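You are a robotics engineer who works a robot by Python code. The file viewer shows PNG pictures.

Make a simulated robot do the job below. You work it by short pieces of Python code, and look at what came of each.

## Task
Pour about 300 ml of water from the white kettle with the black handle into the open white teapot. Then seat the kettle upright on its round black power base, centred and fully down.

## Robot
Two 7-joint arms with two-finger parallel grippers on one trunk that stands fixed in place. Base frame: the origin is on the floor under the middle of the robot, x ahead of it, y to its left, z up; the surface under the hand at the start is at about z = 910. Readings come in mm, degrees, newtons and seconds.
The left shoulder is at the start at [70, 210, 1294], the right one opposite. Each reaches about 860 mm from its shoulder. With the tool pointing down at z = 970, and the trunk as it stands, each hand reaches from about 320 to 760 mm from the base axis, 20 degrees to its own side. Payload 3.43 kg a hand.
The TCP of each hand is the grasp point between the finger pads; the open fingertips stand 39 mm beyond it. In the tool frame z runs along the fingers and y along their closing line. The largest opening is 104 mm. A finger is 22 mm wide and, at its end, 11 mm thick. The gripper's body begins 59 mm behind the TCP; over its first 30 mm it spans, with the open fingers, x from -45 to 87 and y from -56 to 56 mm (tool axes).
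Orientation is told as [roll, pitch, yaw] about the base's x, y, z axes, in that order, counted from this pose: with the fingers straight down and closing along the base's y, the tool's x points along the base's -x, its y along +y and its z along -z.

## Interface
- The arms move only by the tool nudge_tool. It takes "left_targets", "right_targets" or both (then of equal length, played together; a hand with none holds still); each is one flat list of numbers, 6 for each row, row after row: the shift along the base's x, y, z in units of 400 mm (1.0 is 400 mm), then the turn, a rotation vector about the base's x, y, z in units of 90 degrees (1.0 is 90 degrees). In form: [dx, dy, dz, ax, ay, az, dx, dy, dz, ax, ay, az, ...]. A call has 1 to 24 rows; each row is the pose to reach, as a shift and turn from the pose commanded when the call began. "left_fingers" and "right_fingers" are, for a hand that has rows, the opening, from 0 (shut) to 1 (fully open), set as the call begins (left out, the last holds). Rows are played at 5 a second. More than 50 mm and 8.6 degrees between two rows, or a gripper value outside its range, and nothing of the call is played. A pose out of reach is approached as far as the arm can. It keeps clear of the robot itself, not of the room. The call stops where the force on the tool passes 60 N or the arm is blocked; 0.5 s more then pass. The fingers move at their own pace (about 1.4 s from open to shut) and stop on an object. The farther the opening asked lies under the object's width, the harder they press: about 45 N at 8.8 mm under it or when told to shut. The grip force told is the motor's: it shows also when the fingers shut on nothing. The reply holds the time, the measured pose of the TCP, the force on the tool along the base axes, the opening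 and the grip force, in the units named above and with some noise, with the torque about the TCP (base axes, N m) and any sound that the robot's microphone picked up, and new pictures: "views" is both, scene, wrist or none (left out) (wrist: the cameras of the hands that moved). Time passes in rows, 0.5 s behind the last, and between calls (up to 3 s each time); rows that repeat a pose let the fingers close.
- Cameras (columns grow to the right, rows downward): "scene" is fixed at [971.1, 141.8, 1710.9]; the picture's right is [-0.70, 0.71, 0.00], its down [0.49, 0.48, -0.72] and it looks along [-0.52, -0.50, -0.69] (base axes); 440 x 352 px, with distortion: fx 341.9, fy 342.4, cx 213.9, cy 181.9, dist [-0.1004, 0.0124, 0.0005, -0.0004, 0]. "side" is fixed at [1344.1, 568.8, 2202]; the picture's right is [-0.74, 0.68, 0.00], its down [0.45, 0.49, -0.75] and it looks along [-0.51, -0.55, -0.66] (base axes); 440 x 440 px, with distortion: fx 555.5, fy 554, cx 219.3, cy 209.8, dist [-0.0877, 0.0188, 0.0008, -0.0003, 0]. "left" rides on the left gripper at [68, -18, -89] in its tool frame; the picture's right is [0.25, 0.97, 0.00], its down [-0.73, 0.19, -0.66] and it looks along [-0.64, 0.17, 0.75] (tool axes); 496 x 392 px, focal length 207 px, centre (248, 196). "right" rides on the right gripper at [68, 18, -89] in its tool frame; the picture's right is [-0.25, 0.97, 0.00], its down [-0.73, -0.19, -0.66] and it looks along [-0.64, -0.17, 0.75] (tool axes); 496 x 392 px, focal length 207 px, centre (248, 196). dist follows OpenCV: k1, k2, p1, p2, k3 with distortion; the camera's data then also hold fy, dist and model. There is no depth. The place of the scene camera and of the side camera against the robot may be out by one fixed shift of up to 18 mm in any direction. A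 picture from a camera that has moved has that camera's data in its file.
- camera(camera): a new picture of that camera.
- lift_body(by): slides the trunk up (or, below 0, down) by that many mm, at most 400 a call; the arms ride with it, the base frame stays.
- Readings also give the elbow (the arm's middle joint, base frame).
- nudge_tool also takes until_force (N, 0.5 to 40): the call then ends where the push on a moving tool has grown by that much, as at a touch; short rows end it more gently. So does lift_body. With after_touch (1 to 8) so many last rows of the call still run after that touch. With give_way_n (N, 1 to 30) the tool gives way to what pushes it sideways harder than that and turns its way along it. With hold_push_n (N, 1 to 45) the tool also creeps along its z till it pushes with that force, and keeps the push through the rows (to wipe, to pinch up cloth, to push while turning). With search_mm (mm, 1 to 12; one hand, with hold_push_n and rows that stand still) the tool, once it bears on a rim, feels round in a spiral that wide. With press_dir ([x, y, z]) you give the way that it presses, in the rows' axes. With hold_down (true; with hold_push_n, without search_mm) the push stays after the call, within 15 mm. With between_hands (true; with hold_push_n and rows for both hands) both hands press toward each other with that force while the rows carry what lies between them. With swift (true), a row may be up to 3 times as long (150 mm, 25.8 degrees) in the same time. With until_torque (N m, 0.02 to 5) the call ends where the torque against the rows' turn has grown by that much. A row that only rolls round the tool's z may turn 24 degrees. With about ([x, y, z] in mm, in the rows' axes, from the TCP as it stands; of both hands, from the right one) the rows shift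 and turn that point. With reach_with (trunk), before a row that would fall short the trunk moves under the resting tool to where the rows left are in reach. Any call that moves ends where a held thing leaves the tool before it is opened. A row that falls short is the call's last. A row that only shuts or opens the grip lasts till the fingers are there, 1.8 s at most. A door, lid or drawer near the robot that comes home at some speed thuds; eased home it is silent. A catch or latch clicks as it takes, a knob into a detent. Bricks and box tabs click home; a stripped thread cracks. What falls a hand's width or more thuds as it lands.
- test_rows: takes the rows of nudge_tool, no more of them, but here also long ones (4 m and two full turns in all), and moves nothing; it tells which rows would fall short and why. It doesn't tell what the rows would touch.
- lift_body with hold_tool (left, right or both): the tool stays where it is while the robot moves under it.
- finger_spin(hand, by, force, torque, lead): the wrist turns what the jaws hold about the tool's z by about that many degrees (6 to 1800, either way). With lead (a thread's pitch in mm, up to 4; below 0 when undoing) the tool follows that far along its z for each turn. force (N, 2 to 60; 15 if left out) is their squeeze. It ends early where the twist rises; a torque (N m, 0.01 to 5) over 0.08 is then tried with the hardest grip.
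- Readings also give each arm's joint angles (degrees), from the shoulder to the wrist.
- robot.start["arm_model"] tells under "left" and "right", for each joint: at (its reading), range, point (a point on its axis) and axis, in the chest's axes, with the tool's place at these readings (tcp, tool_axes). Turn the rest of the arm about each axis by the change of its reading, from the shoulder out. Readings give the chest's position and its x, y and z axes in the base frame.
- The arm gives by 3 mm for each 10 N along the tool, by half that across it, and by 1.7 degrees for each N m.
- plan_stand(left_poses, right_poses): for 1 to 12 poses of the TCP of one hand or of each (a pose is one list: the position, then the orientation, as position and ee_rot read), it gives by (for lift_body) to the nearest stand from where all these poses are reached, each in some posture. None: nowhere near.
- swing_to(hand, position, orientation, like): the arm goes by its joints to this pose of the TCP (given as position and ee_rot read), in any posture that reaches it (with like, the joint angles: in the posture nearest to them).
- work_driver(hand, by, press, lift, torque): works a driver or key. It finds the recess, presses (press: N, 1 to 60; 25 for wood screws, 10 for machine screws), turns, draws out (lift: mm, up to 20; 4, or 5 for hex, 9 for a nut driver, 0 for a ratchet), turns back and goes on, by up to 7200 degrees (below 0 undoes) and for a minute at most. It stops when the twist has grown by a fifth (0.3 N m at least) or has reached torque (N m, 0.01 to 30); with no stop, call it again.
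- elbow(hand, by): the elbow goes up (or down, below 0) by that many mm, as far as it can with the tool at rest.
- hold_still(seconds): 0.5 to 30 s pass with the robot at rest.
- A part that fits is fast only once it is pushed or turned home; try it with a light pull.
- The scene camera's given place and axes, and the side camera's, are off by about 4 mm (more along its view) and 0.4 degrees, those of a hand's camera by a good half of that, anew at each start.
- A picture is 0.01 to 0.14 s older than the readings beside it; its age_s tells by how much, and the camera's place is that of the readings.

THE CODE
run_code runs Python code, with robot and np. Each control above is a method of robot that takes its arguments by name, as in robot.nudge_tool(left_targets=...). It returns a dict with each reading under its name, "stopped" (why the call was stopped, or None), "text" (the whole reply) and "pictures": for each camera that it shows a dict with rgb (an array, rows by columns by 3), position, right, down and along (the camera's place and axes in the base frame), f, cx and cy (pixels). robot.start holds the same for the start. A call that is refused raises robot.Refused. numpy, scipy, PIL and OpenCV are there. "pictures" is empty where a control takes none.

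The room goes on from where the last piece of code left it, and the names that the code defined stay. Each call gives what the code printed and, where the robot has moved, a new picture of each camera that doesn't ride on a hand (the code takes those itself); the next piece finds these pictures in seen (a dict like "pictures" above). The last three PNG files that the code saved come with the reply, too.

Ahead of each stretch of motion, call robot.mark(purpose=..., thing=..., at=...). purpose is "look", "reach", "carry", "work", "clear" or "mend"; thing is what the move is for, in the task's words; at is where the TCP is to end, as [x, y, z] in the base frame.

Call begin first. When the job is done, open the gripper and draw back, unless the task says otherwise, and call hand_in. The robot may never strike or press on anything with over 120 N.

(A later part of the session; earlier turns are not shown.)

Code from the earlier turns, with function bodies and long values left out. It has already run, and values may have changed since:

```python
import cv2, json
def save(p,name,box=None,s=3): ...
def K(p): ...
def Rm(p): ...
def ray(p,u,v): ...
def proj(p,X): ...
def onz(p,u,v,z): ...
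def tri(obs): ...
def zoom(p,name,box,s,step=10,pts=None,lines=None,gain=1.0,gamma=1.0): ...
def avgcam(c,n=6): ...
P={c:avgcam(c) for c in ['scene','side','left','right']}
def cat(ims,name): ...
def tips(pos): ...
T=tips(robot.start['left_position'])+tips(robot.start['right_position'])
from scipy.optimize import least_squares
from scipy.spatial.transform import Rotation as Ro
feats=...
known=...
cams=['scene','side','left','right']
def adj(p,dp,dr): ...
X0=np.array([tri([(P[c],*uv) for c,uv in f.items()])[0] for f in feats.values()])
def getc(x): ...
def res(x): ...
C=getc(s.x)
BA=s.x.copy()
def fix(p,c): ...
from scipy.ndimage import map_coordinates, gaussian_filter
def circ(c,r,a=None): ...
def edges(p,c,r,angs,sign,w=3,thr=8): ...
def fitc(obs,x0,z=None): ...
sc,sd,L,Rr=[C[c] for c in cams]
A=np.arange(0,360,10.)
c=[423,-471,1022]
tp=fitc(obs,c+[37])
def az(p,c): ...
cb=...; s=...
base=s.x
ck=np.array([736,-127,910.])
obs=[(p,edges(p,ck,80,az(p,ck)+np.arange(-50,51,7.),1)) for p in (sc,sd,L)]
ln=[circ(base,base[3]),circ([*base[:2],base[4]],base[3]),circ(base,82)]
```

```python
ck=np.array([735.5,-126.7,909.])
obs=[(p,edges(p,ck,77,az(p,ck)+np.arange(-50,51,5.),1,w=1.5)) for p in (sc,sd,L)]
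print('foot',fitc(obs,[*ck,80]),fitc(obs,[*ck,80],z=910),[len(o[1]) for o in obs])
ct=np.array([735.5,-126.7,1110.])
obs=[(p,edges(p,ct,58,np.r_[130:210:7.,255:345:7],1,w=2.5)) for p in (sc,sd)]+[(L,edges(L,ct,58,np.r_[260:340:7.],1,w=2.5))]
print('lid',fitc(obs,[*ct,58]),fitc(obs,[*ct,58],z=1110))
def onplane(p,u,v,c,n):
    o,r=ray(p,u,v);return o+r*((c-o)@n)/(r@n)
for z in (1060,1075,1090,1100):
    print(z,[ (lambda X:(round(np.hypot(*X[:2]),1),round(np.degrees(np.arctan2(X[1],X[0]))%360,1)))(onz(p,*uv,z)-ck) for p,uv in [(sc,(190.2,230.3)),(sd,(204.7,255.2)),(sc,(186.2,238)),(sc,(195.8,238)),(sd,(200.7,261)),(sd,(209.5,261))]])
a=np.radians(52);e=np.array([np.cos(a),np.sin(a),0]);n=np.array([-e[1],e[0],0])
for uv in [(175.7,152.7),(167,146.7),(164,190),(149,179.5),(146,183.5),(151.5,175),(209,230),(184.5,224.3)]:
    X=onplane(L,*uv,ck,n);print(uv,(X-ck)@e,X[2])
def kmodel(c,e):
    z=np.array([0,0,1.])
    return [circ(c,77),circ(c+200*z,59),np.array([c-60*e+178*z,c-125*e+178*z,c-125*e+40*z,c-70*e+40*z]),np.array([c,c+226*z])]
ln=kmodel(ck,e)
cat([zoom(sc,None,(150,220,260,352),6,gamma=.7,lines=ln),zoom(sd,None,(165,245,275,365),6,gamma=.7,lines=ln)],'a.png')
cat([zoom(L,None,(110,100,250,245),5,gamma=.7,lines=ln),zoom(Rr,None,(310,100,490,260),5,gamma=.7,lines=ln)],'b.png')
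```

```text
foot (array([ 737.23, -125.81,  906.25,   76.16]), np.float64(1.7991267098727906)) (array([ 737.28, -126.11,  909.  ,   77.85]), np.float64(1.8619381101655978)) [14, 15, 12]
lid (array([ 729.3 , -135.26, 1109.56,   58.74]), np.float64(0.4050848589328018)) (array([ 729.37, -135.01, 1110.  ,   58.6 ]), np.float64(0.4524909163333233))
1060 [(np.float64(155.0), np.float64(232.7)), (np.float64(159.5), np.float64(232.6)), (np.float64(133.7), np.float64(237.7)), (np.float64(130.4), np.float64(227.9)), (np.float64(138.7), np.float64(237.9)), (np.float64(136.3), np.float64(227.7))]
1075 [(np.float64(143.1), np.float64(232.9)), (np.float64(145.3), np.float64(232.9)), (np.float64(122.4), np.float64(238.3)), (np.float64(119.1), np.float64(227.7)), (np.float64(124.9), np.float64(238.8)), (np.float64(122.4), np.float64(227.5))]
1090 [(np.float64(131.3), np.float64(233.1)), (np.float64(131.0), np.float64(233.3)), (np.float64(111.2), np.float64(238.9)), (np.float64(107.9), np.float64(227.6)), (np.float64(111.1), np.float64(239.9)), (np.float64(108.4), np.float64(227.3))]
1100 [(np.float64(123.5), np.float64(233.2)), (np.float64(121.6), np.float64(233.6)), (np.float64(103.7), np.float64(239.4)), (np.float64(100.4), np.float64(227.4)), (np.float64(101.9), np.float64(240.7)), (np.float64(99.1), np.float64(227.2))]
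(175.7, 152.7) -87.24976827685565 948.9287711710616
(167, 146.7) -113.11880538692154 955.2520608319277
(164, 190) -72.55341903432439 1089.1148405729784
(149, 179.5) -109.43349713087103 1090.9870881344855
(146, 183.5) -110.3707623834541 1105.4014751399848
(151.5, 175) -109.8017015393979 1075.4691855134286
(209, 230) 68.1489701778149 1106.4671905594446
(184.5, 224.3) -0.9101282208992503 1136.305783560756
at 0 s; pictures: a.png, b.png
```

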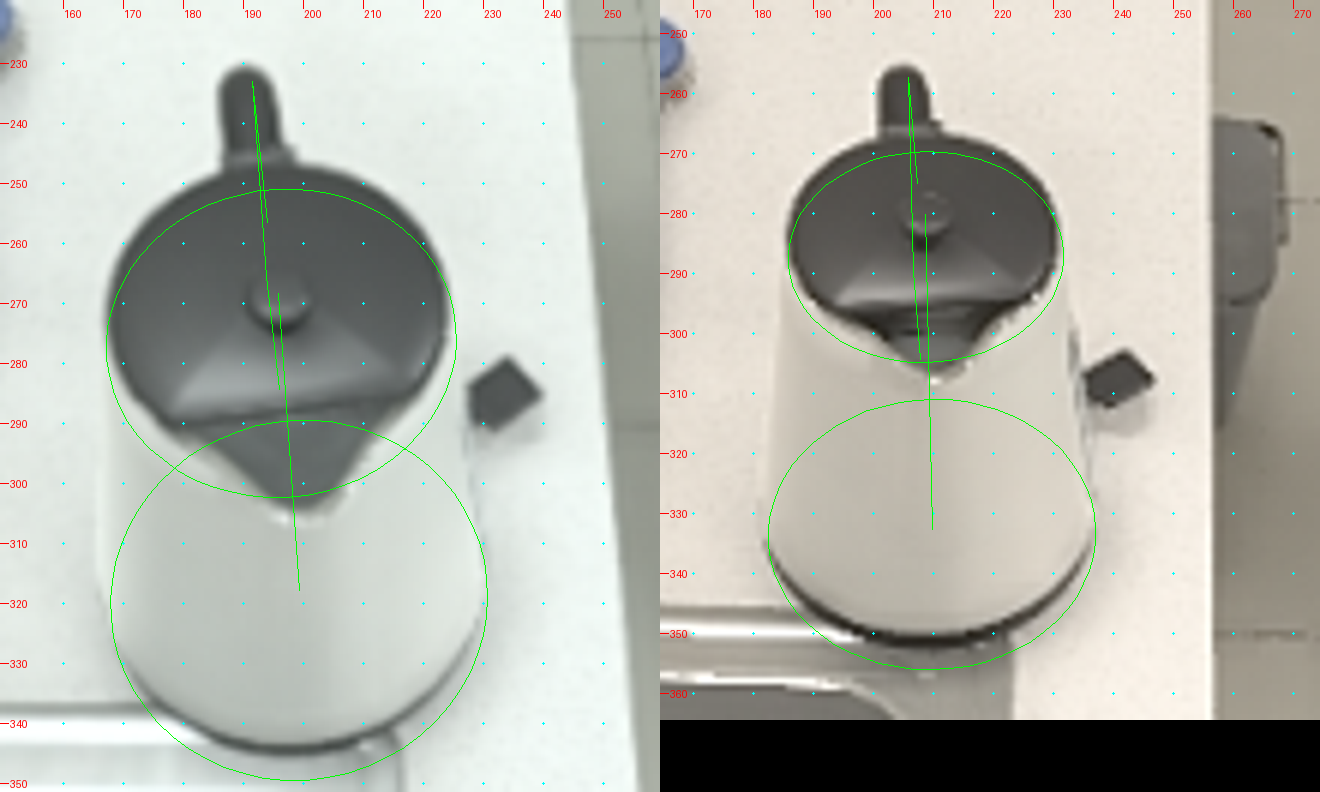

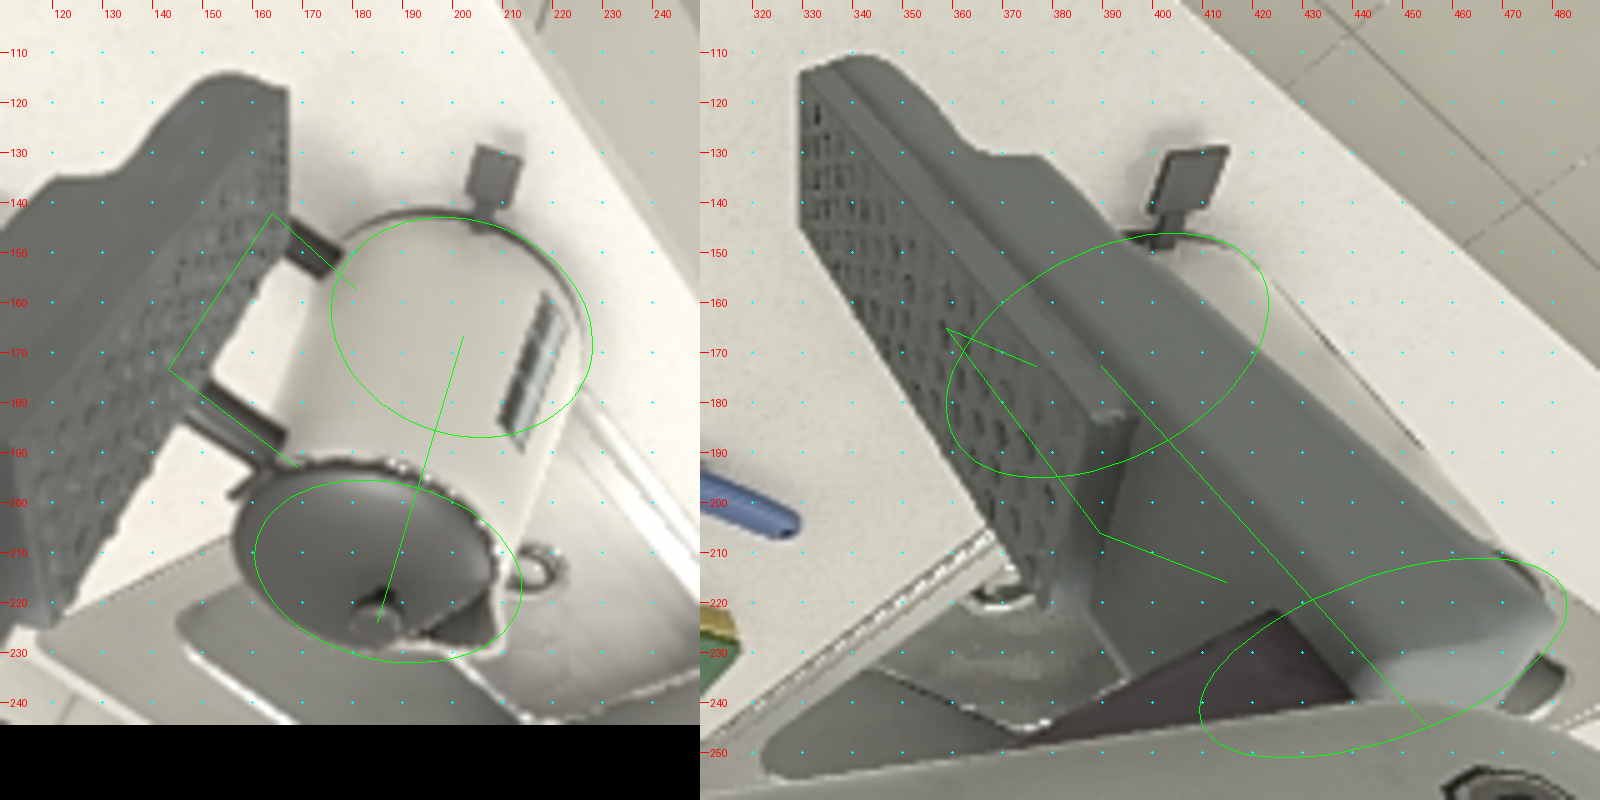

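```python
ck=np.array([729.5,-135.2,909.])
obs=[(p,edges(p,ck,77,az(p,ck)+np.arange(-45,46,5.),1,w=1.5)) for p in (sc,sd,L)]
print('foot',fitc(obs,[*ck,80]),fitc(obs,[*ck,80],z=910),[len(o[1]) for o in obs])
for z in (1075,1090,1100):
    print(z,[ (lambda X:(round(float(np.hypot(*X[:2])),1),round(float(np.degrees(np.arctan2(X[1],X[0]))%360),1)))(onz(p,*uv,z)-ck) for p,uv in [(sc,(190.2,230.3)),(sd,(204.7,255.2)),(sc,(186.2,238)),(sc,(195.8,238)),(sd,(200.7,261)),(sd,(209.5,261))]])
a=np.radians(53);e=np.array([np.cos(a),np.sin(a),0]);n=np.array([-e[1],e[0],0])
for uv in [(177.7,150),(173.7,155.3),(167,142.7),(166.5,186),(161,193.5),(146,183.5),(151.5,175),(209,230),(184.5,224.3)]:
    print(uv,[(lambda X:np.array([(X-ck)@e,X[2]]))(onplane(L,*uv,ck+o*n,n)) for o in (10,0,-10)])
def kmodel(c,e):
    z=np.array([0,0,1.])
    return [circ(c,77),circ(c+200*z,59),np.array([c-60*e+178*z,c-112*e+178*z,c-112*e+45*z,c-70*e+45*z]),np.array([c,c+200*z,c+200*z+77*e])]
ln=kmodel(ck,e)
cat([zoom(sc,None,(150,220,260,352),6,gamma=.7,lines=ln),zoom(L,None,(110,100,250,245),5,gamma=.7,lines=ln)],'a.png')
zoom(L,'b.png',(195,150,235,195),20,step=5)
# counter outline
print([onz(sc,*uv,909) for uv in [(239,166),(70,166),(255,345),(5,335)]])
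```

```text
foot (array([ 730.81, -134.52,  914.52,   78.89]), np.float64(0.6122774558059592)) (array([ 730.96, -134.51,  908.22,   76.9 ]), np.float64(0.8089468209607065)) [19, 19, 18]
1075 [(132.7, 232.7), (134.9, 232.8), (112.1, 238.6), (108.8, 227.1), (114.5, 239.2), (112.0, 226.8)]
1090 [(120.9, 232.9), (120.6, 233.2), (100.8, 239.3), (97.6, 226.8), (100.7, 240.4), (98.1, 226.5)]
1100 [(113.1, 233.1), (111.2, 233.5), (93.3, 239.9), (90.1, 226.6), (91.6, 241.4), (88.8, 226.3)]
(177.7, 150) [array([-78.  , 945.44]), array([-74.95, 929.54]), array([-71.89, 913.64])]
(173.7, 155.3) [array([-80.64, 976.42]), array([-77.67, 961.53]), array([-74.71, 946.64])]
(167, 142.7) [array([-109.3 ,  953.22]), array([-107.27,  937.58]), array([-105.24,  921.93])]
(166.5, 186) [array([ -63.96, 1083.68]), array([ -60.45, 1072.28]), array([ -56.94, 1060.88])]
(161, 193.5) [array([ -67.45, 1111.85]), array([ -64.06, 1101.36]), array([ -60.67, 1090.88])]
(146, 183.5) [array([-101.72, 1113.49]), array([ -99.44, 1103.05]), array([ -97.16, 1092.62])]
(151.5, 175) [array([-101.17, 1084.3 ]), array([ -98.87, 1072.92]), array([ -96.57, 1061.54])]
(209, 230) [array([  69.99, 1117.65]), array([  77.86, 1107.36]), array([  85.72, 1097.06])]
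(184.5, 224.3) [array([   3.97, 1145.38]), array([   9.68, 1135.99]), array([  15.4 , 1126.59])]
[array([ 244.99, -430.92,  909.  ]), array([ 677.12, -873.28,  909.  ]), array([691.33,  13.96, 909.  ]), array([1107.43, -424.66,  909.  ])]
at 0 s; pictures: a.png, b.png
```

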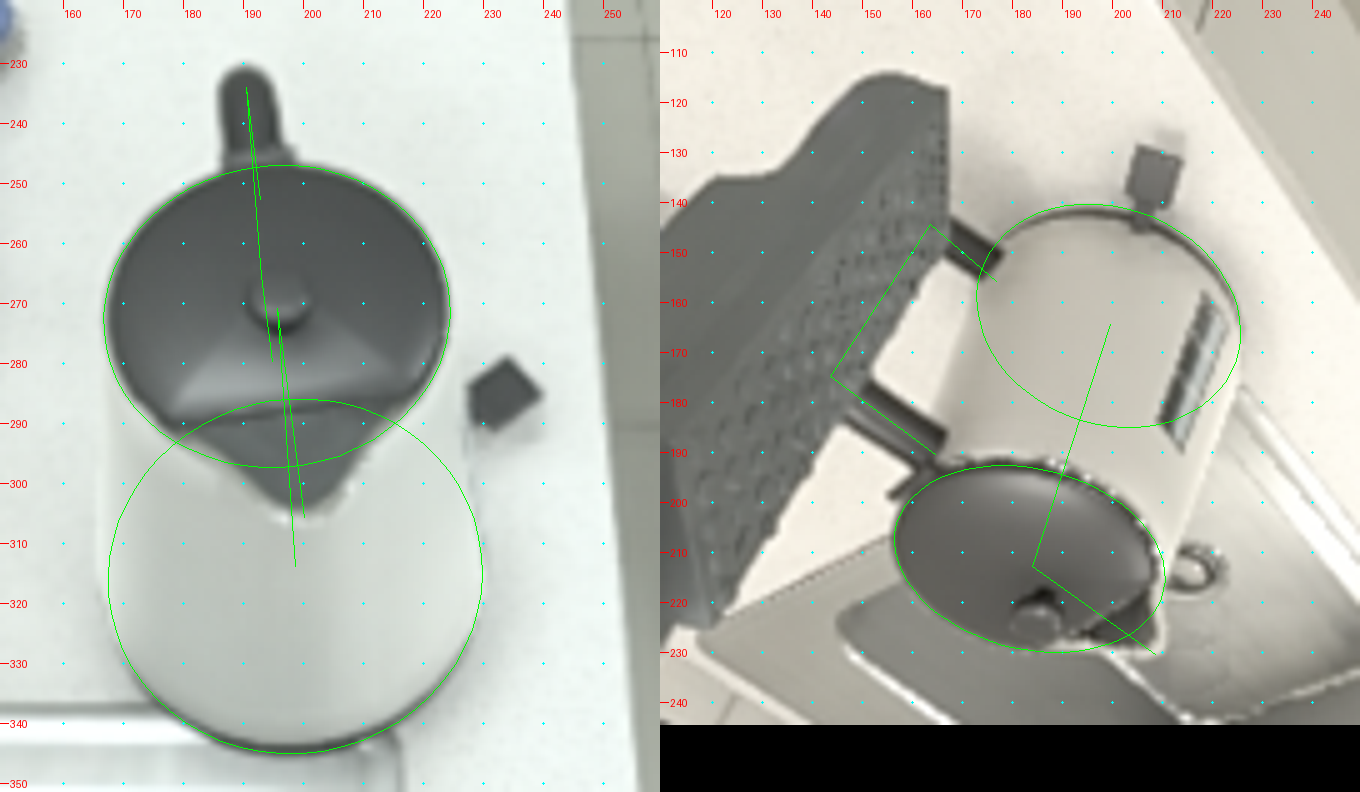

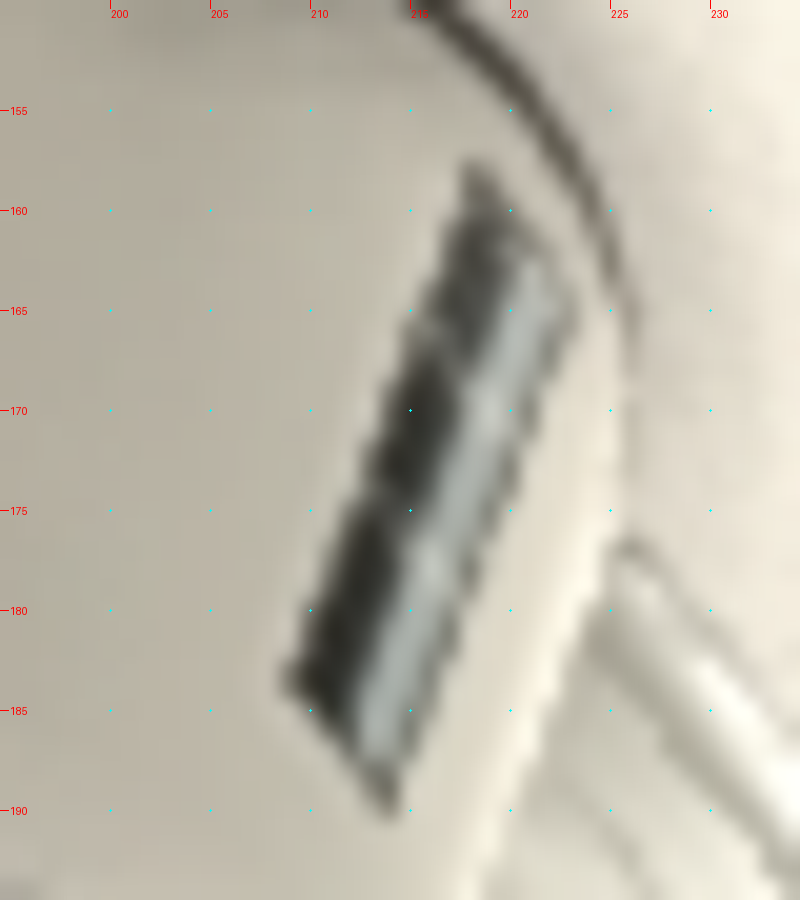

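```python
R0=np.array([[-1,0,0],[0,1,0],[0,0,-1.]])
def Rtool(rpy): return Ro.from_euler('xyz',rpy,degrees=True).as_matrix()@R0
def rpy(R): return Ro.from_matrix(R@R0.T).as_euler('xyz',degrees=True)
tc={'position':np.array([68,18,-89.]),'right':[-0.253,0.967,0],'down':[-0.73,-0.191,-0.656],'along':[-0.635,-0.166,0.755],'f':207.2,'cx':248,'cy':196}
for nm,uv,y in [('tip a',(329.5,114),52),('tip b',(329.5,145),52),('pad end a',(387,183),52),('pad end b',(378,220),52),('tip a',(172,153),-52),('tip b',(185,177),-52),('pad end a',(128,233),-52),('pad end b',(153,257),-52)]:
    print(nm,onplane(tc,*uv,np.array([0,y,0.]),np.array([0,1.,0])))
for uv in [(342,111),(350,115),(362,129),(378,131),(397,182),(480,224)]:
    print(uv,onplane(tc,*uv,np.array([11,0,0.]),np.array([1.,0,0])))
zoom(Rr,'a.png',(310,100,496,260),6,gamma=.6)
AM=robot.start['arm_model']['right']
chp=np.array(robot.start['chest position']);chR=np.array(robot.start['chest axes']).T
def fk(q,dz=0):
    R=np.eye(3);t=np.zeros(3);pts=[]
    for i in range(7):
        p=np.array(AM['point'][i]);pts.append(R@p+t)
        Ri=Ro.from_rotvec(np.radians(q[i]-AM['at'][i])*np.array(AM['axis'][i])).as_matrix()
        t=R@(p-Ri@p)+t;R=R@Ri
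    W=lambda x:chR@x+chp+[0,0,dz]
    return W(R@np.array(AM['tcp'])+t),chR@R@np.array(AM['tool_axes']).T,np.array([W(p) for p in pts])
print(fk(AM['at']))
```

```text
tip a [15.81 52.   29.86]
tip b [-4.09 52.   30.09]
pad end a [ 15.89  52.   -34.34]
pad end b [ -3.28  52.   -33.91]
tip a [ 11.21 -52.    40.59]
tip b [ -9.62 -52.    39.86]
pad end a [ 11.06 -52.   -30.31]
pad end b [ -9.13 -52.   -29.96]
(342, 111) [11.   62.49 40.67]
(350, 115) [11.   64.3  32.62]
(362, 129) [11.   63.36 13.45]
(378, 131) [11.   68.58  7.99]
(397, 182) [ 11.    58.3  -29.65]
(480, 224) [ 11.    67.97 -51.67]
(array([ 403.63, -422.68, 1273.12]), array([[-1., -0.,  0.],
       [-0.,  1., -0.],
       [-0., -0., -1.]]), array([[  69.23, -139.19, 1294.62],
       [  69.24, -209.89, 1294.67],
       [  87.29, -280.85, 1372.07],
       [ 159.06, -440.11, 1551.42],
       [ 374.18, -378.32, 1526.9 ],
       [ 403.32, -422.5 , 1472.62],
       [ 403.36, -422.58, 1417.62]]))
at 0 s; pictures: a.png
```

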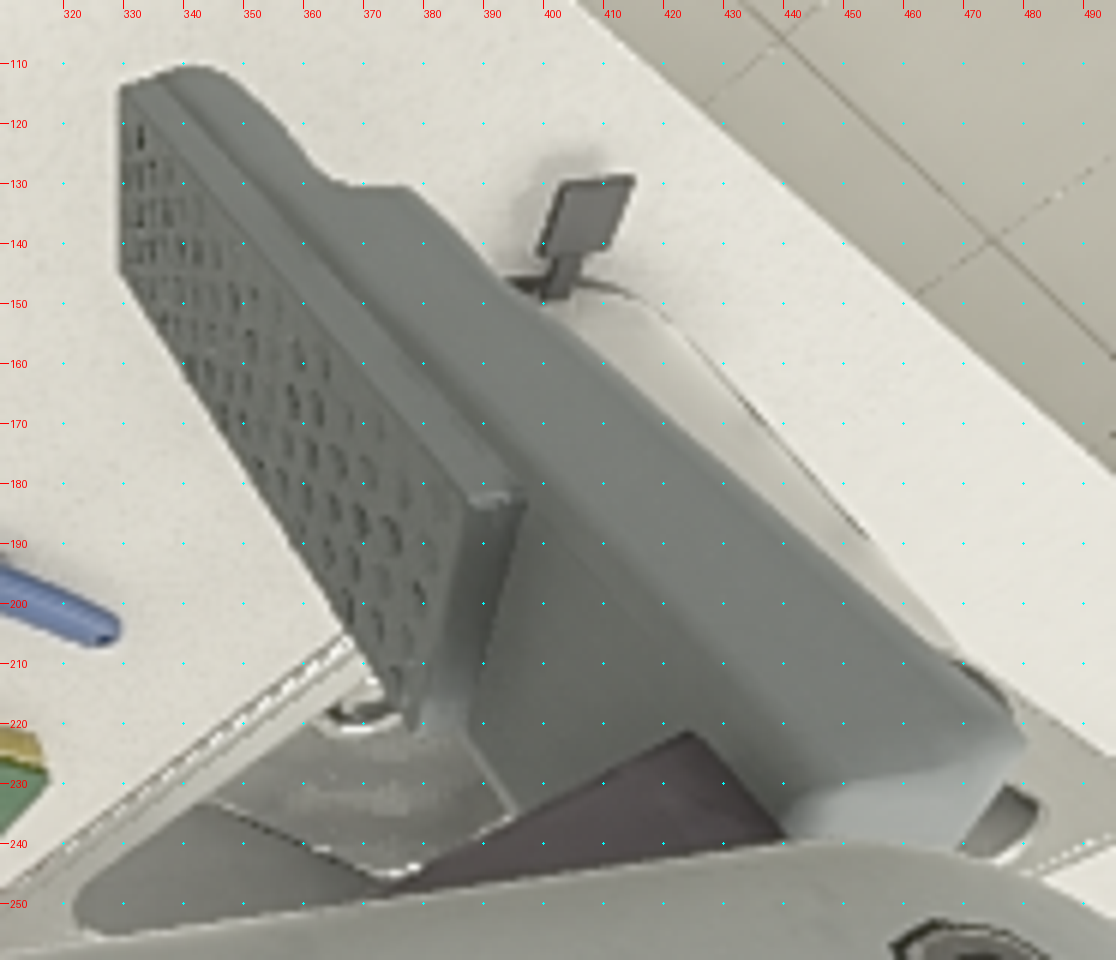

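```python
Z=np.array([0,0,1.])
lo,hi=np.array(AM['range']).T
def dirv(a): return np.array([np.cos(np.radians(a)),np.sin(np.radians(a)),0])
def rot(ax,d): return Ro.from_rotvec(np.radians(d)*np.array(ax,float)).as_matrix()
def Rk(yaw,tilt=0): return rot(Z,yaw)@rot([0,1,0],tilt)   # kettle frame: x to spout
def grip(camup,pitch=0):
    z=np.array([0,-1,0.]);x=Z*(1 if camup else -1);R=np.c_[x,np.cross(z,x),z]
    return rot([1,0,0],pitch)@R
def ik(p,R,q0,dz=0,w=0.02):
    def f(q):
        P_,R_,_=fk(q,dz);return np.r_[P_-p,Ro.from_matrix(R_@R.T).as_rotvec()*300,w*(q-q0)]
    s=least_squares(f,np.clip(q0,lo+3.01,hi-3.01),bounds=(lo+3,hi-3));return s.x,np.linalg.norm(s.fun[:6])
ck=np.array([730.2,-134.8,909.]);g=np.array([-112,0,155.]);lip=np.array([77,0,199.])
TP=np.array([424.2,-471.3,1022.7]);CB=np.array([621.6,-639,924.])
def interp(a,b,n):
    rv=Ro.from_matrix(b[1]@a[1].T).as_rotvec()
    return [(a[0]+(b[0]-a[0])*t,Ro.from_rotvec(rv*t).as_matrix()@a[1]) for t in np.arange(1,n+1)/n]
rng=np.random.default_rng(0)
for camup in (0,1):
  for pitch in (0,15):
    G=grip(camup,pitch)
    def tcp(o,R): return (o+R@g,R@G)
    k=[tcp(ck,Rk(53))]
    sols=[]
    for i in range(14):
        q,er=ik(*k[0],np.array(AM['at']) if i==0 else rng.uniform(lo,hi))
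        if er<1: sols.append(q)
    print('camup',camup,'pitch',pitch,(Rk(53)@G)[:,2])
    for q in sols[:7]: print('   ',q.round(),fk(q)[2][3].round())
```

```text
camup 0 pitch 0 [ 0.8 -0.6  0. ]
    [ 34.   3. -45.  80.  81. -27.  -8.] [ 284. -208. 1011.]
    [ 23. -20.  -4.  88.  47.  -4. -28.] [ 229.  -86. 1001.]
    [ 23. -20.  -4.  88.  47.  -4. -28.] [ 229.  -86. 1001.]
    [ 23. -20.  -4.  88.  47.  -4. -28.] [ 229.  -86. 1001.]
    [  80.   25. -117.   91.   -5. -106.  126.] [ 396. -334. 1225.]
    [  79.   25. -112.   91.  -14. -106.  132.] [ 394. -336. 1217.]
camup 0 pitch 15 [ 0.77 -0.58 -0.26]
    [ 29. -20.  -7.  90.  61. -22. -37.] [ 258.  -85. 1019.]
    [ 29. -20.  -7.  90.  61. -22. -37.] [ 258.  -85. 1019.]
    [  74.   30. -104.   95.   21. -101.   93.] [ 378. -361. 1201.]
    [  63.   28.  -72.   93.  -47. -102.  134.] [ 366. -348. 1154.]
    [ 29. -20.  -7.  90.  61. -22. -37.] [ 258.  -85. 1019.]
    [  66.   30.  -80.   95.  -30. -101.  124.] [ 366. -359. 1167.]
camup 1 pitch 0 [ 0.8 -0.6  0. ]
    [ 31.  -0. -37.  82.  75. -22. 169.] [ 271. -189. 1002.]
    [  73.   25.  -97.   88.  -43. -108.  -31.] [ 388. -332. 1191.]
camup 1 pitch 15 [ 0.77 -0.58 -0.26]
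    [  63.   28.  -73.   93.  -46. -102.  -46.] [ 366. -349. 1155.]
    [ 34.  -4. -31.  86.  80. -36. 155.] [ 288. -168. 1016.]
    [ 29. -20.  -7.  90.  61. -22. 143.] [ 258.  -85. 1019.]
    [ 34.  -4. -32.  86.  81. -37. 156.] [ 290. -172. 1017.]
    [ 34.  -3. -32.  86.  81. -37. 156.] [ 290. -172. 1017.]
    [ 29. -20.  -7.  90.  61. -22. 143.] [ 258.  -85. 1019.]
    [  73.   30. -101.   96.   13. -101.  -82.] [ 375. -363. 1196.]
at 0 s; pictures: none, as the robot has not moved
```

```python
cur=(np.array(robot.start['right_position']),Rtool([0,0,0]))
def rows(poses,frm):
    out=[];prev=np.zeros(3)
    for p,R in poses:
        rv=Ro.from_matrix(R@frm[1].T).as_rotvec();nn=np.linalg.norm(rv)
        if nn>1e-6:
            alt=rv*(nn-2*np.pi)/nn
            if np.linalg.norm(alt-prev)<np.linalg.norm(rv-prev):rv=alt
        prev=rv
        out+=list((p-frm[0])/400)+list(np.degrees(rv)/90)
    return [float(x) for x in out]
def seq(G,g,py=40,by=53):
    tcp=lambda o,R:(o+R@g,R@G)
    lp=lambda L_,R:tcp(L_-R@lip,R)
    gp=tcp(ck,Rk(53));pre=(gp[0]-110*gp[1][:,2],gp[1])
    return [pre,gp,tcp(ck+60*Z,Rk(53)),lp(TP+[0,0,220]-40*dirv(py),Rk(py)),lp(TP+70*Z-20*dirv(py),Rk(py,35)),lp(TP+35*Z-10*dirv(py),Rk(py,60)),lp(TP+25*Z-10*dirv(py),Rk(py,85)),lp(TP+[0,0,220]-40*dirv(py),Rk(py)),tcp(CB+100*Z,Rk(by)),tcp(CB,Rk(by))]
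for camup in (0,1):
  for pitch in (0,20):
    S=seq(grip(camup,pitch),g)
    print(camup,pitch,robot.test_rows(right_targets=rows(S,cur))['text'])
```

```text
0 0 right hand would fall short: row 1, 2, 3, 4, 5, 6, 7, 8, 9 (row 1: joint 5, 7 at its end (1 is at the shoulder); short by 252.0 mm and 64.0 degrees; another posture of the arm reaches the last pose; with reach_with the robot looks for a place from which the rows are in reach)
0 20 right hand would fall short: row 1, 2, 3, 4, 5, 6, 7, 8 (row 1: joint 7 at its end (1 is at the shoulder); short by 224.0 mm and 49.0 degrees; another posture of the arm reaches the last pose; with reach_with the robot looks for a place from which the rows are in reach)
1 0 right hand would fall short: row 1, 2, 3, 4, 5, 6, 7, 8, 9 (row 1: joint 2, 5 at its end (1 is at the shoulder); short by 303.0 mm and 124.0 degrees; another posture of the arm reaches the last pose; with reach_with the robot looks for a place from which the rows are in reach)
1 20 right hand would fall short: row 1, 2, 3, 4, 5, 6, 7, 8 (row 1: joint 2, 5 at its end (1 is at the shoulder); short by 271.0 mm and 114.0 degrees; another posture of the arm reaches the last pose; with reach_with the robot looks for a place from which the rows are in reach)
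at 0 s; pictures: scene, side
```

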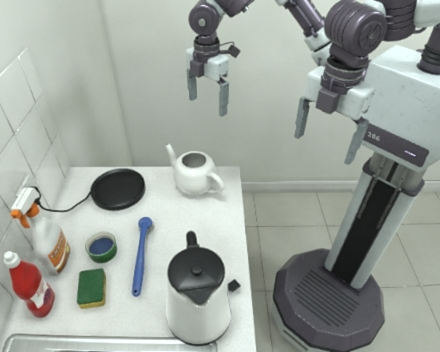

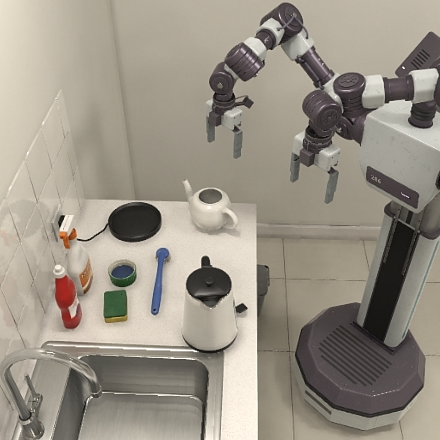

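```python
import time
AX=np.array(AM['axis']);AX/=np.linalg.norm(AX,axis=1)[:,None];PT=np.array(AM['point']);Q0=np.array(AM['at'])
KX=[np.array([[0,-a[2],a[1]],[a[2],0,-a[0]],[-a[1],a[0],0]]) for a in AX];KX2=[k@k for k in KX]
TA=np.array(AM['tool_axes']).T;TC=np.array(AM['tcp']);I3=np.eye(3)
OFF=np.array([5.,-1.5,-2.5])
def fkj(q,dz=0):
    R=chR.copy();t=chp+[0,0,dz]+OFF;pts=np.zeros((7,3));ax=np.zeros((7,3));d=np.radians(q-Q0)
    for i in range(7):
        pts[i]=R@PT[i]+t;ax[i]=R@AX[i]
        R=R@(I3+np.sin(d[i])*KX[i]+(1-np.cos(d[i]))*KX2[i]);t=pts[i]-R@PT[i]
    p=R@TC+t
    return p,R@TA,pts,np.r_[np.cross(ax,p-pts).T,300*ax.T]
mid=(lo+hi)/2;half=(hi-lo)/2
def ik2(p,R,q,dz=0,it=40,ns=0.0):
    q=q.copy()
    for i in range(it):
        P_,R_,pts,J=fkj(q,dz)
        er=np.r_[p-P_,300*cv2.Rodrigues(R@R_.T)[0].ravel()]
        if np.linalg.norm(er)<.3 and (ns==0 or i>3):break
        free=np.ones(7)
        for k in range(3):
            Jf=J*free;Ji=Jf.T@np.linalg.inv(Jf@Jf.T+100*np.eye(6));dq=np.degrees(Ji@er)
            if ns and i<3:dq+=(np.eye(7)-Ji@Jf)@(-ns*((q-mid)/half)**7*free)
            bad=((q<=lo+1)&(dq<0))|((q>=hi-1)&(dq>0))
            if not bad.any():break
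            free[bad]=0
        dq*=min(1,20/np.abs(dq).max());q=np.clip(q+dq,lo+1,hi-1)
    return q,np.linalg.norm(er)
def marg(q):return np.minimum(q-lo,hi-q).min()
def track(S,q,frm=None,dz=0,show=True):
    worst=0;out=[]
    for s_ in S:
        if frm is None:frm=s_
        mm=99
        for ps in interp(frm,s_,12):
            q,er=ik2(*ps,q,dz,it=15,ns=4);worst=max(worst,er);mm=min(mm,marg(q))
        frm=s_;out.append(q)
        if show:print('   ',s_[0].round(),q.round(),'err',round(er),'m',round(mm),'elb',fkj(q,dz)[2][3].round(),'wr',fkj(q,dz)[2][5].round())
    return worst,out
def gripR(pitch):  # radial grip, camera away from kettle / below
    return rot([0,1,0],pitch-90)@R0
t0=time.time()
for py in (20,150,190):
    print('topdown',py);S=seq(gripR(84),np.array([-112,0,137.]),py,53);track(S,Q0,cur)
for camup in (0,1):
  for pitch in (10,40):
    S=seq(grip(camup,pitch),g)
    sols=[]
    for i in range(60):
        q,er=ik2(*S[1],rng.uniform(lo,hi))
        if er<1:
            for k in range(30):q,er=ik2(*S[1],q,ns=8)
            if er<1 and all(np.abs(q-s_).max()>25 for s_ in sols):sols.append(q)
    for q in sols:
        print('side',camup,pitch,q.round(),round(marg(q)),'worst',round(track(S[1:],q,show=False)[0]),'pre',round(track([S[1],S[0]],q,show=False)[0]))
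print(time.time()-t0)
```

```text
topdown 20
    [ 656. -233. 1155.] [-65. 146.  68.  76. -74.  22.  81.] err 56 m 1 elb [ 360. -387. 1413.] wr [ 585. -281. 1347.]
    [ 663. -224. 1046.] [-65. 146.  48.  85. -49.  20.  92.] err 75 m 1 elb [ 361. -391. 1404.] wr [ 577. -286. 1259.]
    [ 663. -224. 1106.] [-65. 146.  59.  81. -62.  22.  87.] err 65 m 1 elb [ 361. -388. 1408.] wr [ 584. -279. 1305.]
    [ 209. -550. 1181.] [ 42. 129. -42. 119. -75.  29.  78.] err 0 m 1 elb [ -46. -501. 1462.] wr [ 190. -557. 1379.]
    [ 227. -543. 1150.] [-14. 136. -19. 117. -71.  30.  91.] err 0 m 10 elb [ 161. -464. 1528.] wr [ 317. -510. 1325.]
    [ 276. -525. 1190.] [-39. 146.  -6. 105. -83.  39.  87.] err 33 m 1 elb [ 280. -413. 1502.] wr [ 402. -477. 1298.]
    [ 341. -501. 1231.] [-48. 146.  -6. 106. -83.  37.  90.] err 175 m 1 elb [ 311. -412. 1467.] wr [ 398. -474. 1246.]
    [ 209. -550. 1181.] [ 35. 134. -44. 120. -64.  31.  80.] err 0 m 1 elb [ -40. -483. 1493.] wr [ 190. -557. 1379.]
    [ 554. -728. 1161.] [-65. 134. -11.  25. -15.  80.  66.] err 54 m 1 elb [ 307. -470. 1368.] wr [ 500. -698. 1358.]
    [ 554. -728. 1061.] [-65. 132.  -7.  40. -15.  67.  65.] err 77 m 1 elb [ 298. -479. 1363.] wr [ 488. -691. 1273.]
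topdown 150
    [ 656. -233. 1155.] [-65. 146.  68.  76. -74.  22.  81.] err 56 m 1 elb [ 360. -387. 1413.] wr [ 585. -281. 1347.]
    [ 663. -224. 1046.] [-65. 146.  48.  85. -49.  20.  92.] err 75 m 1 elb [ 361. -391. 1404.] wr [ 577. -286. 1259.]
    [ 663. -224. 1106.] [-65. 146.  59.  81. -62.  22.  87.] err 65 m 1 elb [ 361. -388. 1408.] wr [ 584. -279. 1305.]
    [ 623. -586. 1181.] [-65. 146. -15.  28.  12.  85.   5.] err 37 m 1 elb [ 350. -416. 1388.] wr [ 599. -582. 1381.]
    [ 606. -576. 1150.] [-65. 146. -44.  34.  53.  40.  35.] err 67 m 1 elb [ 340. -427. 1392.] wr [ 553. -597. 1346.]
    [ 561. -550. 1190.] [-26. 142. -15. 109. -13. -22. -17.] err 0 m 1 elb [ 221. -436. 1527.] wr [ 421. -470. 1308.]
    [ 501. -515. 1231.] [ -4. 117. -20. 131.  -3. -63. -53.] err 0 m 7 elb [ 113. -533. 1440.] wr [ 331. -417. 1269.]
    [ 623. -586. 1181.] [-65. 146. -13.  28.   4.  86.  -2.] err 38 m 1 elb [ 350. -416. 1388.] wr [ 596. -588. 1382.]
    [ 554. -728. 1161.] [-65. 134. -12.  25. -12.  82.  68.] err 57 m 1 elb [ 306. -471. 1368.] wr [ 501. -698. 1358.]
    [ 554. -728. 1061.] [-65. 132.  -8.  40. -12.  69.  68.] err 81 m 1 elb [ 298. -480. 1363.] wr [ 489. -692. 1273.]
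topdown 190
    [ 656. -233. 1155.] [-65. 146.  68.  76. -74.  22.  81.] err 56 m 1 elb [ 360. -387. 1413.] wr [ 585. -281. 1347.]
    [ 663. -224. 1046.] [-65. 146.  48.  85. -49.  20.  92.] err 75 m 1 elb [ 361. -391. 1404.] wr [ 577. -286. 1259.]
    [ 663. -224. 1106.] [-65. 146.  59.  81. -62.  22.  87.] err 65 m 1 elb [ 361. -388. 1408.] wr [ 584. -279. 1305.]
    [ 650. -432. 1181.] [-65. 146.  52.  48. -83.  29. -90.] err 72 m 1 elb [ 361. -390. 1405.] wr [ 597. -428. 1348.]
    [ 631. -435. 1150.] [-57. 125.  52.  80. -54.  12. -71.] err 0 m 1 elb [ 273. -487. 1400.] wr [ 536. -452. 1325.]
    [ 580. -444. 1190.] [-37. 102.  40. 107. -38.  -6. -74.] err 0 m 11 elb [ 148. -555. 1351.] wr [ 421. -472. 1308.]
    [ 511. -456. 1231.] [-25.  69.  46. 122. -37. -12. -94.] err 0 m 22 elb [  48. -550. 1185.] wr [ 318. -490. 1269.]
    [ 650. -432. 1181.] [-62. 146.  49.  51. -83.  31. -89.] err 70 m 1 elb [ 354. -391. 1420.] wr [ 591. -426. 1363.]
    [ 554. -728. 1161.] [-65. 132. -15.  24.  13.  83.  89.] err 57 m 1 elb [ 295. -482. 1363.] wr [ 501. -699. 1357.]
    [ 554. -728. 1061.] [-65. 131. -17.  40.  13.  69.  88.] err 81 m 1 elb [ 293. -484. 1362.] wr [ 488. -692. 1272.]
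side 0 10 [ 29. -10. -21.  89.  69. -24. -27.] 13 worst 40 pre 0
side 0 10 [  77.   29. -108.   96.    9. -103.  107.] 12 worst 58 pre 48
side 0 40 [  51.   24.  -52.   96.   14. -103.   61.] 12 worst 252 pre 46
side 0 40 [ 107.   11. -131.   89.  -73.  -28. -154.] 11 worst 180 pre 0
side 0 40 [  46.   18.  -32.   95.  -30. -104.   86.] 11 worst 252 pre 46
side 1 10 [ 27. -14. -15.  90.  64. -21. 150.] 9 worst 50 pre 0
side 1 10 [  68.   29.  -85.   94.  -36. -104.  -47.] 11 worst 94 pre 46
side 1 40 [ 105.   13. -126.   88.  -77.  -30.   24.] 7 worst 153 pre 0
side 1 40 [  46.   17.  -30.   95.  -34. -104.  -91.] 11 worst 192 pre 46
side 1 40 [  50.   24.  -51.   96.   11. -103. -118.] 12 worst 192 pre 46
5.864059686660767
at 0 s; pictures: none, as the robot has not moved
```

```python
def allsol(ps,n=50,dz=0):
    sols=[]
    for i in range(n):
        q,er=ik2(*ps,rng.uniform(lo,hi),dz)
        if er<1:
            for k in range(25):q,er=ik2(*ps,q,dz,ns=8)
            if er<1 and all(np.abs(q-s_).max()>25 for s_ in sols):sols.append(q)
    return sols
def score(S,q,dz=0):
    frm=S[0];o=[]
    for s_ in S:
        mm=99;w=0
        for ps in interp(frm,s_,8):
            q,er=ik2(*ps,q,dz,it=12,ns=6);w=max(w,er);mm=min(mm,marg(q))
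        frm=s_;o.append(round(mm) if w<1.5 else -round(w))
    return o
t0=time.time()
for nm,G,gg,pys in [('side0 0',grip(0,0),g,(0,20,40)),('side0 15',grip(0,15),g,(0,20,40)),('side0 28',grip(0,28),g,(0,20,40)),('side1 10',grip(1,10),g,(0,20,40)),('top',gripR(84),np.array([-112,0,137.]),(30,140,170))]:
    S=seq(G,gg)
    for q in allsol(S[1],40):
        print(nm,q.round(),'pre',score([S[1],S[0]],q))
        for py in pys: print('      ',py,score(seq(G,gg,py,53 if py<90 else 90)[1:],q))
print(time.time()-t0)
```

```text
side0 0 [ 26.  -8. -25.  86.  65. -14. -18.] pre [15, 8]
       0 [15, 14, -93, -89, -57, -29, -93, -67, 46]
       20 [15, 14, -85, -83, -59, -51, -86, -50, 51]
       40 [15, 14, -26, 2, -23, -39, -38, 7, 59]
side0 0 [  80.   25. -115.   92.   -7. -107.  128.] pre [8, -60]
       0 [8, 6, -154, -152, -138, -129, -154, -105, -67]
       20 [8, 6, -85, -80, -67, -63, -83, -52, -67]
       40 [8, 6, -61, -55, -23, -35, -61, -128, 8]
side0 15 [ 30. -12. -19.  90.  71. -28. -32.] pre [11, 1]
       0 [11, 7, -113, -106, -51, 1, -113, -83, 32]
       20 [11, 7, -105, -98, -60, -30, -102, -57, 30]
       40 [11, 7, -40, -14, -29, -29, -37, 5, 35]
side0 15 [  67.   30.  -83.   96.  -22. -102.  119.] pre [13, -41]
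       0 [13, 10, -160, -159, -163, -178, -172, -110, 47]
       20 [13, 10, -94, -92, -68, -90, -98, -56, 11]
       40 [13, 10, -40, -15, -29, -29, -35, 5, 58]
side0 15 [  72.   31.  -97.   97.    5. -102.  103.] pre [13, -41]
       0 [13, 10, -160, -159, -163, -178, -172, -110, 47]
       20 [13, 10, -94, -92, -68, -90, -98, -56, 11]
       40 [13, 10, -40, -15, -29, -29, -35, 5, 58]
side0 28 [  54.   27.  -55.   97.  -26. -101.  102.] pre [14, -36]
       0 [14, 9, -151, -151, -194, -230, -223, -103, 38]
       20 [14, 9, -86, -78, -92, -136, -124, -79, 14]
       40 [14, 9, -29, -13, -18, -46, -32, 3, 37]
side0 28 [  65.   30.  -85.   96.   37. -102.   64.] pre [14, -36]
       0 [14, 9, -151, -151, -194, -230, -223, -103, 38]
       20 [14, 9, -86, -78, -92, -136, -124, -79, 14]
       40 [14, 9, -29, -13, -18, -46, -32, 3, 37]
side0 28 [ 105.    5. -136.   89.  -80.  -38. -141.] pre [4, 1]
       0 [4, 4, -174, -167, -131, -178, -174, -248, -169]
       20 [4, 4, -249, -244, -209, -188, -249, -262, -24]
       40 [4, 4, -103, -65, -53, -165, -118, -77, -24]
side0 28 [ 37. -19.  -9.  90.  78. -36. -47.] pre [4, -51]
       0 [4, -5, -105, -97, -30, -26, -105, -77, 16]
       20 [4, -5, -92, -86, -50, -15, -80, -72, 19]
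       40 [4, -5, -106, -98, -35, -12, -73, -116, 26]
side1 10 [  68.   28.  -84.   94.  -38. -104.  -45.] pre [11, -46]
       0 [11, 8, -153, -150, -159, -200, -188, -108, 51]
       20 [11, 8, -91, -89, -67, -74, -94, -56, 4]
       40 [11, 8, -38, -11, -30, -31, -37, -104, 3]
side1 10 [ 27. -14. -15.  90.  64. -21. 150.] pre [9, 2]
       0 [9, 7, -108, -102, -54, -10, -108, -80, 34]
       20 [9, 7, -101, -98, -61, -40, -101, -57, 31]
       40 [9, 7, -47, -10, -30, -35, -37, 5, 34]
side1 10 [  76.   29. -105.   96.    3. -103.  -69.] pre [12, -46]
       0 [12, 9, -153, -150, -159, -200, -188, -108, 51]
       20 [12, 9, -91, -89, -67, -74, -94, -56, 4]
       40 [12, 9, -38, -11, -30, -31, -37, -104, 3]
top [108.  -7. 141.  57.  58.  35. 165.] pre [6, 2]
       30 [6, 4, 12, 25, 14, 7, 9, -82, -112]
       140 [6, 4, -68, -53, 17, 6, -79, -153, -179]
       170 [6, 4, -66, -51, 18, 6, -60, -153, -179]
top [ 101.   18. -119.   50.  -71.   27.   72.] pre [13, 8]
       30 [13, 10, -216, -216, -210, -232, -229, -170, -142]
       140 [13, 10, -155, -124, 7, -3, -132, -237, -233]
       170 [13, 10, -116, -95, 16, 16, -115, -242, -227]
6.447897434234619
at 0 s; pictures: none, as the robot has not moved
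```

```python
t0=time.time()
for nm,G,q0 in [('side0 0',grip(0,0),[26,-8,-25,86,65,-14,-18]),('side0 12',grip(0,12),[26,-8,-25,86,65,-24,-28]),('side0 25',grip(0,25),[26,-8,-25,86,65,-34,-38]),('side1 10',grip(1,10),[27,-14,-15,90,64,-21,150]),('side0 15b',grip(0,15),[67,30,-83,96,-22,-102,119]),('side1 15b',grip(1,15),[67,30,-83,96,-22,-102,-61])]:
  for dz in (0,70,140):
    S=seq(G,g);q=np.array(q0,float)
    for k in range(20):q,er=ik2(*S[1],q,dz,ns=6)
    print(nm,dz,q.round(),fkj(q,dz)[2][3].round(),'pre',score([S[1],S[0]],q,dz))
    for py in (45,60,125): print('      ',py,score(seq(G,g,py,53)[1:],q,dz))
print(time.time()-t0)
```

```text
side0 0 0 [ 26.  -8. -24.  86.  65. -14. -18.] [ 253. -152.  990.] pre [15, 8]
       45 [15, 14, -12, 6, -8, -33, -28, 11, 59]
       60 [15, 14, 4, 10, 10, 1, 3, 25, 59]
       125 [15, 14, 19, 24, 45, 13, 18, 37, 59]
side0 0 70 [ 24.  -7. -25.  74.  64.  -8.  -5.] [ 241. -157. 1052.] pre [16, 10]
       45 [16, 16, 2, 6, 6, -4, 1, 17, 61]
       60 [16, 16, 3, 7, 16, 5, 8, 30, 58]
       125 [16, 16, -16, -10, 33, 23, -15, -102, -93]
side0 0 140 [ 25.  -8. -25.  56.  62.   1.   9.] [ 246. -149. 1126.] pre [15, 10]
       45 [15, 15, 2, 4, 15, 8, 9, 20, 46]
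       60 [15, 15, 2, 5, 17, 13, 15, 31, 47]
       125 [15, 15, -45, -43, -10, 1, -41, -13, 43]
side0 12 0 [ 29. -11. -20.  90.  70. -26. -29.] [ 268. -132. 1004.] pre [12, 1]
       45 [12, 9, -23, 2, -20, -26, -29, 9, 34]
       60 [12, 9, -14, -10, 2, -23, -14, 4, 34]
       125 [12, 9, 3, 22, 26, 27, 14, -131, -127]
side0 12 70 [ 26.  -8. -24.  80.  66. -23. -14.] [ 251. -152. 1058.] pre [15, 6]
       45 [15, 13, 1, 8, 3, 1, -5, 12, 63]
       60 [15, 13, 3, 10, 11, 3, 4, 28, 63]
       125 [15, 13, 9, 16, 45, 38, 9, -117, -113]
side0 12 140 [ 25.  -6. -26.  66.  63. -18.   1.] [ 245. -160. 1124.] pre [17, 10]
       45 [17, 16, 1, 6, 11, 9, 7, 15, 56]
       60 [17, 16, 3, 8, 18, 11, 11, 28, 56]
       125 [17, 16, -22, -17, 40, 26, -22, -93, -90]
side0 25 0 [ 35. -17. -12.  90.  77. -35. -44.] [ 293. -101. 1033.] pre [6, -39]
       45 [6, 1, -121, -113, -14, -14, -87, -126, 29]
       60 [6, 1, -145, -135, 4, -10, -24, 1, 41]
       125 [6, 1, -17, -16, -84, -92, -78, 4, 37]
side0 25 70 [ 30. -11. -19.  83.  72. -36. -25.] [ 271. -136. 1075.] pre [12, -7]
       45 [12, 7, -3, 4, -5, 1, -4, 11, 49]
       60 [12, 7, -105, 1, -15, -20, 1, 7, 36]
       125 [12, 7, 1, 2, -35, -89, -69, 8, 36]
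side0 25 140 [ 27.  -6. -25.  72.  66. -35.  -6.] [ 258. -163. 1131.] pre [17, 5]
       45 [17, 10, 1, 10, 10, 10, 1, 11, 60]
       60 [17, 10, 9, 13, 15, 11, 10, 23, 60]
       125 [17, 10, -4, 1, -61, -124, -111, -96, -92]
side1 10 0 [ 27. -14. -15.  90.  64. -21. 150.] [ 257. -115. 1002.] pre [9, 2]
       45 [9, 7, -47, 1, -19, -28, -29, 9, 34]
       60 [9, 7, -14, -11, 5, -12, -14, 4, 34]
       125 [9, 7, -73, 5, -49, -117, -98, 6, 33]
side1 10 70 [ 23. -17.  -8.  82.  53. -11. 158.] [ 232. -104. 1061.] pre [6, 3]
       45 [6, 6, -73, -66, 2, -2, -73, -80, 35]
       60 [6, 6, -138, -132, -19, 3, -179, -190, 3]
       125 [6, 6, -57, 1, -37, -105, -88, 9, 23]
side1 10 140 [ 21. -22.   5.  71.  41.   3. 162.] [ 223.  -82. 1135.] pre [1, 1]
       45 [1, 1, -72, -61, 9, 1, -72, -52, 37]
       60 [1, 1, -82, -71, 9, 11, -82, -60, 37]
       125 [1, 1, -81, -63, -18, -83, -118, -93, -88]
side0 15b 0 [  68.   31.  -87.   97.  -14. -102.  114.] [ 372. -367. 1175.] pre [13, -38]
       45 [13, 10, -24, 2, -22, -23, -27, 10, 58]
       60 [13, 10, 4, 14, 4, -21, -9, 21, 58]
       125 [13, 10, 21, 28, 48, 38, 13, -125, -126]
side0 15b 70 [  68.   28. -100.   89.   -9.  -97.  121.] [ 377. -349. 1236.] pre [18, -18]
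       45 [18, 14, -69, -62, 2, -10, -69, -76, 50]
       60 [18, 14, -135, -128, -57, 2, -135, -134, 27]
       125 [18, 14, 2, 15, 1, 28, 16, 37, 47]
side0 15b 140 [  66.   23. -110.   78.   -0.  -92.  124.] [ 378. -321. 1283.] pre [23, 3]
       45 [23, 18, -81, -74, 3, -22, -81, -104, 55]
       60 [23, 18, -150, -142, -63, -11, -148, -151, 32]
       125 [23, 18, -15, -8, 41, 27, -17, -95, -89]
side1 15b 0 [  67.   30.  -84.   96.  -21. -102.  -62.] [ 371. -365. 1169.] pre [13, -40]
       45 [13, 10, -24, 2, -22, -23, -27, 10, 58]
       60 [13, 10, 4, 15, 1, -20, -14, 19, 39]
       125 [13, 10, 22, 33, 21, 1, 13, -123, -122]
side1 15b 70 [ 67.  27. -95.  88. -24. -98. -48.] [ 377. -346. 1230.] pre [17, -18]
       45 [17, 13, -6, 7, 2, -10, -6, -72, -77]
       60 [17, 13, -59, -21, 5, 2, -27, -94, -77]
       125 [17, 13, 1, 15, -25, 1, 10, -113, -111]
side1 15b 140 [  66.   22. -105.   77.  -24.  -92.  -37.] [ 382. -314. 1285.] pre [23, 2]
       45 [23, 18, 1, 5, 5, -18, -49, -85, -121]
       60 [23, 18, -121, -113, -54, -11, -121, -171, -132]
       125 [23, 18, -15, -8, 28, 1, -17, -95, -90]
4.2730255126953125
at 0 s; pictures: none, as the robot has not moved
```

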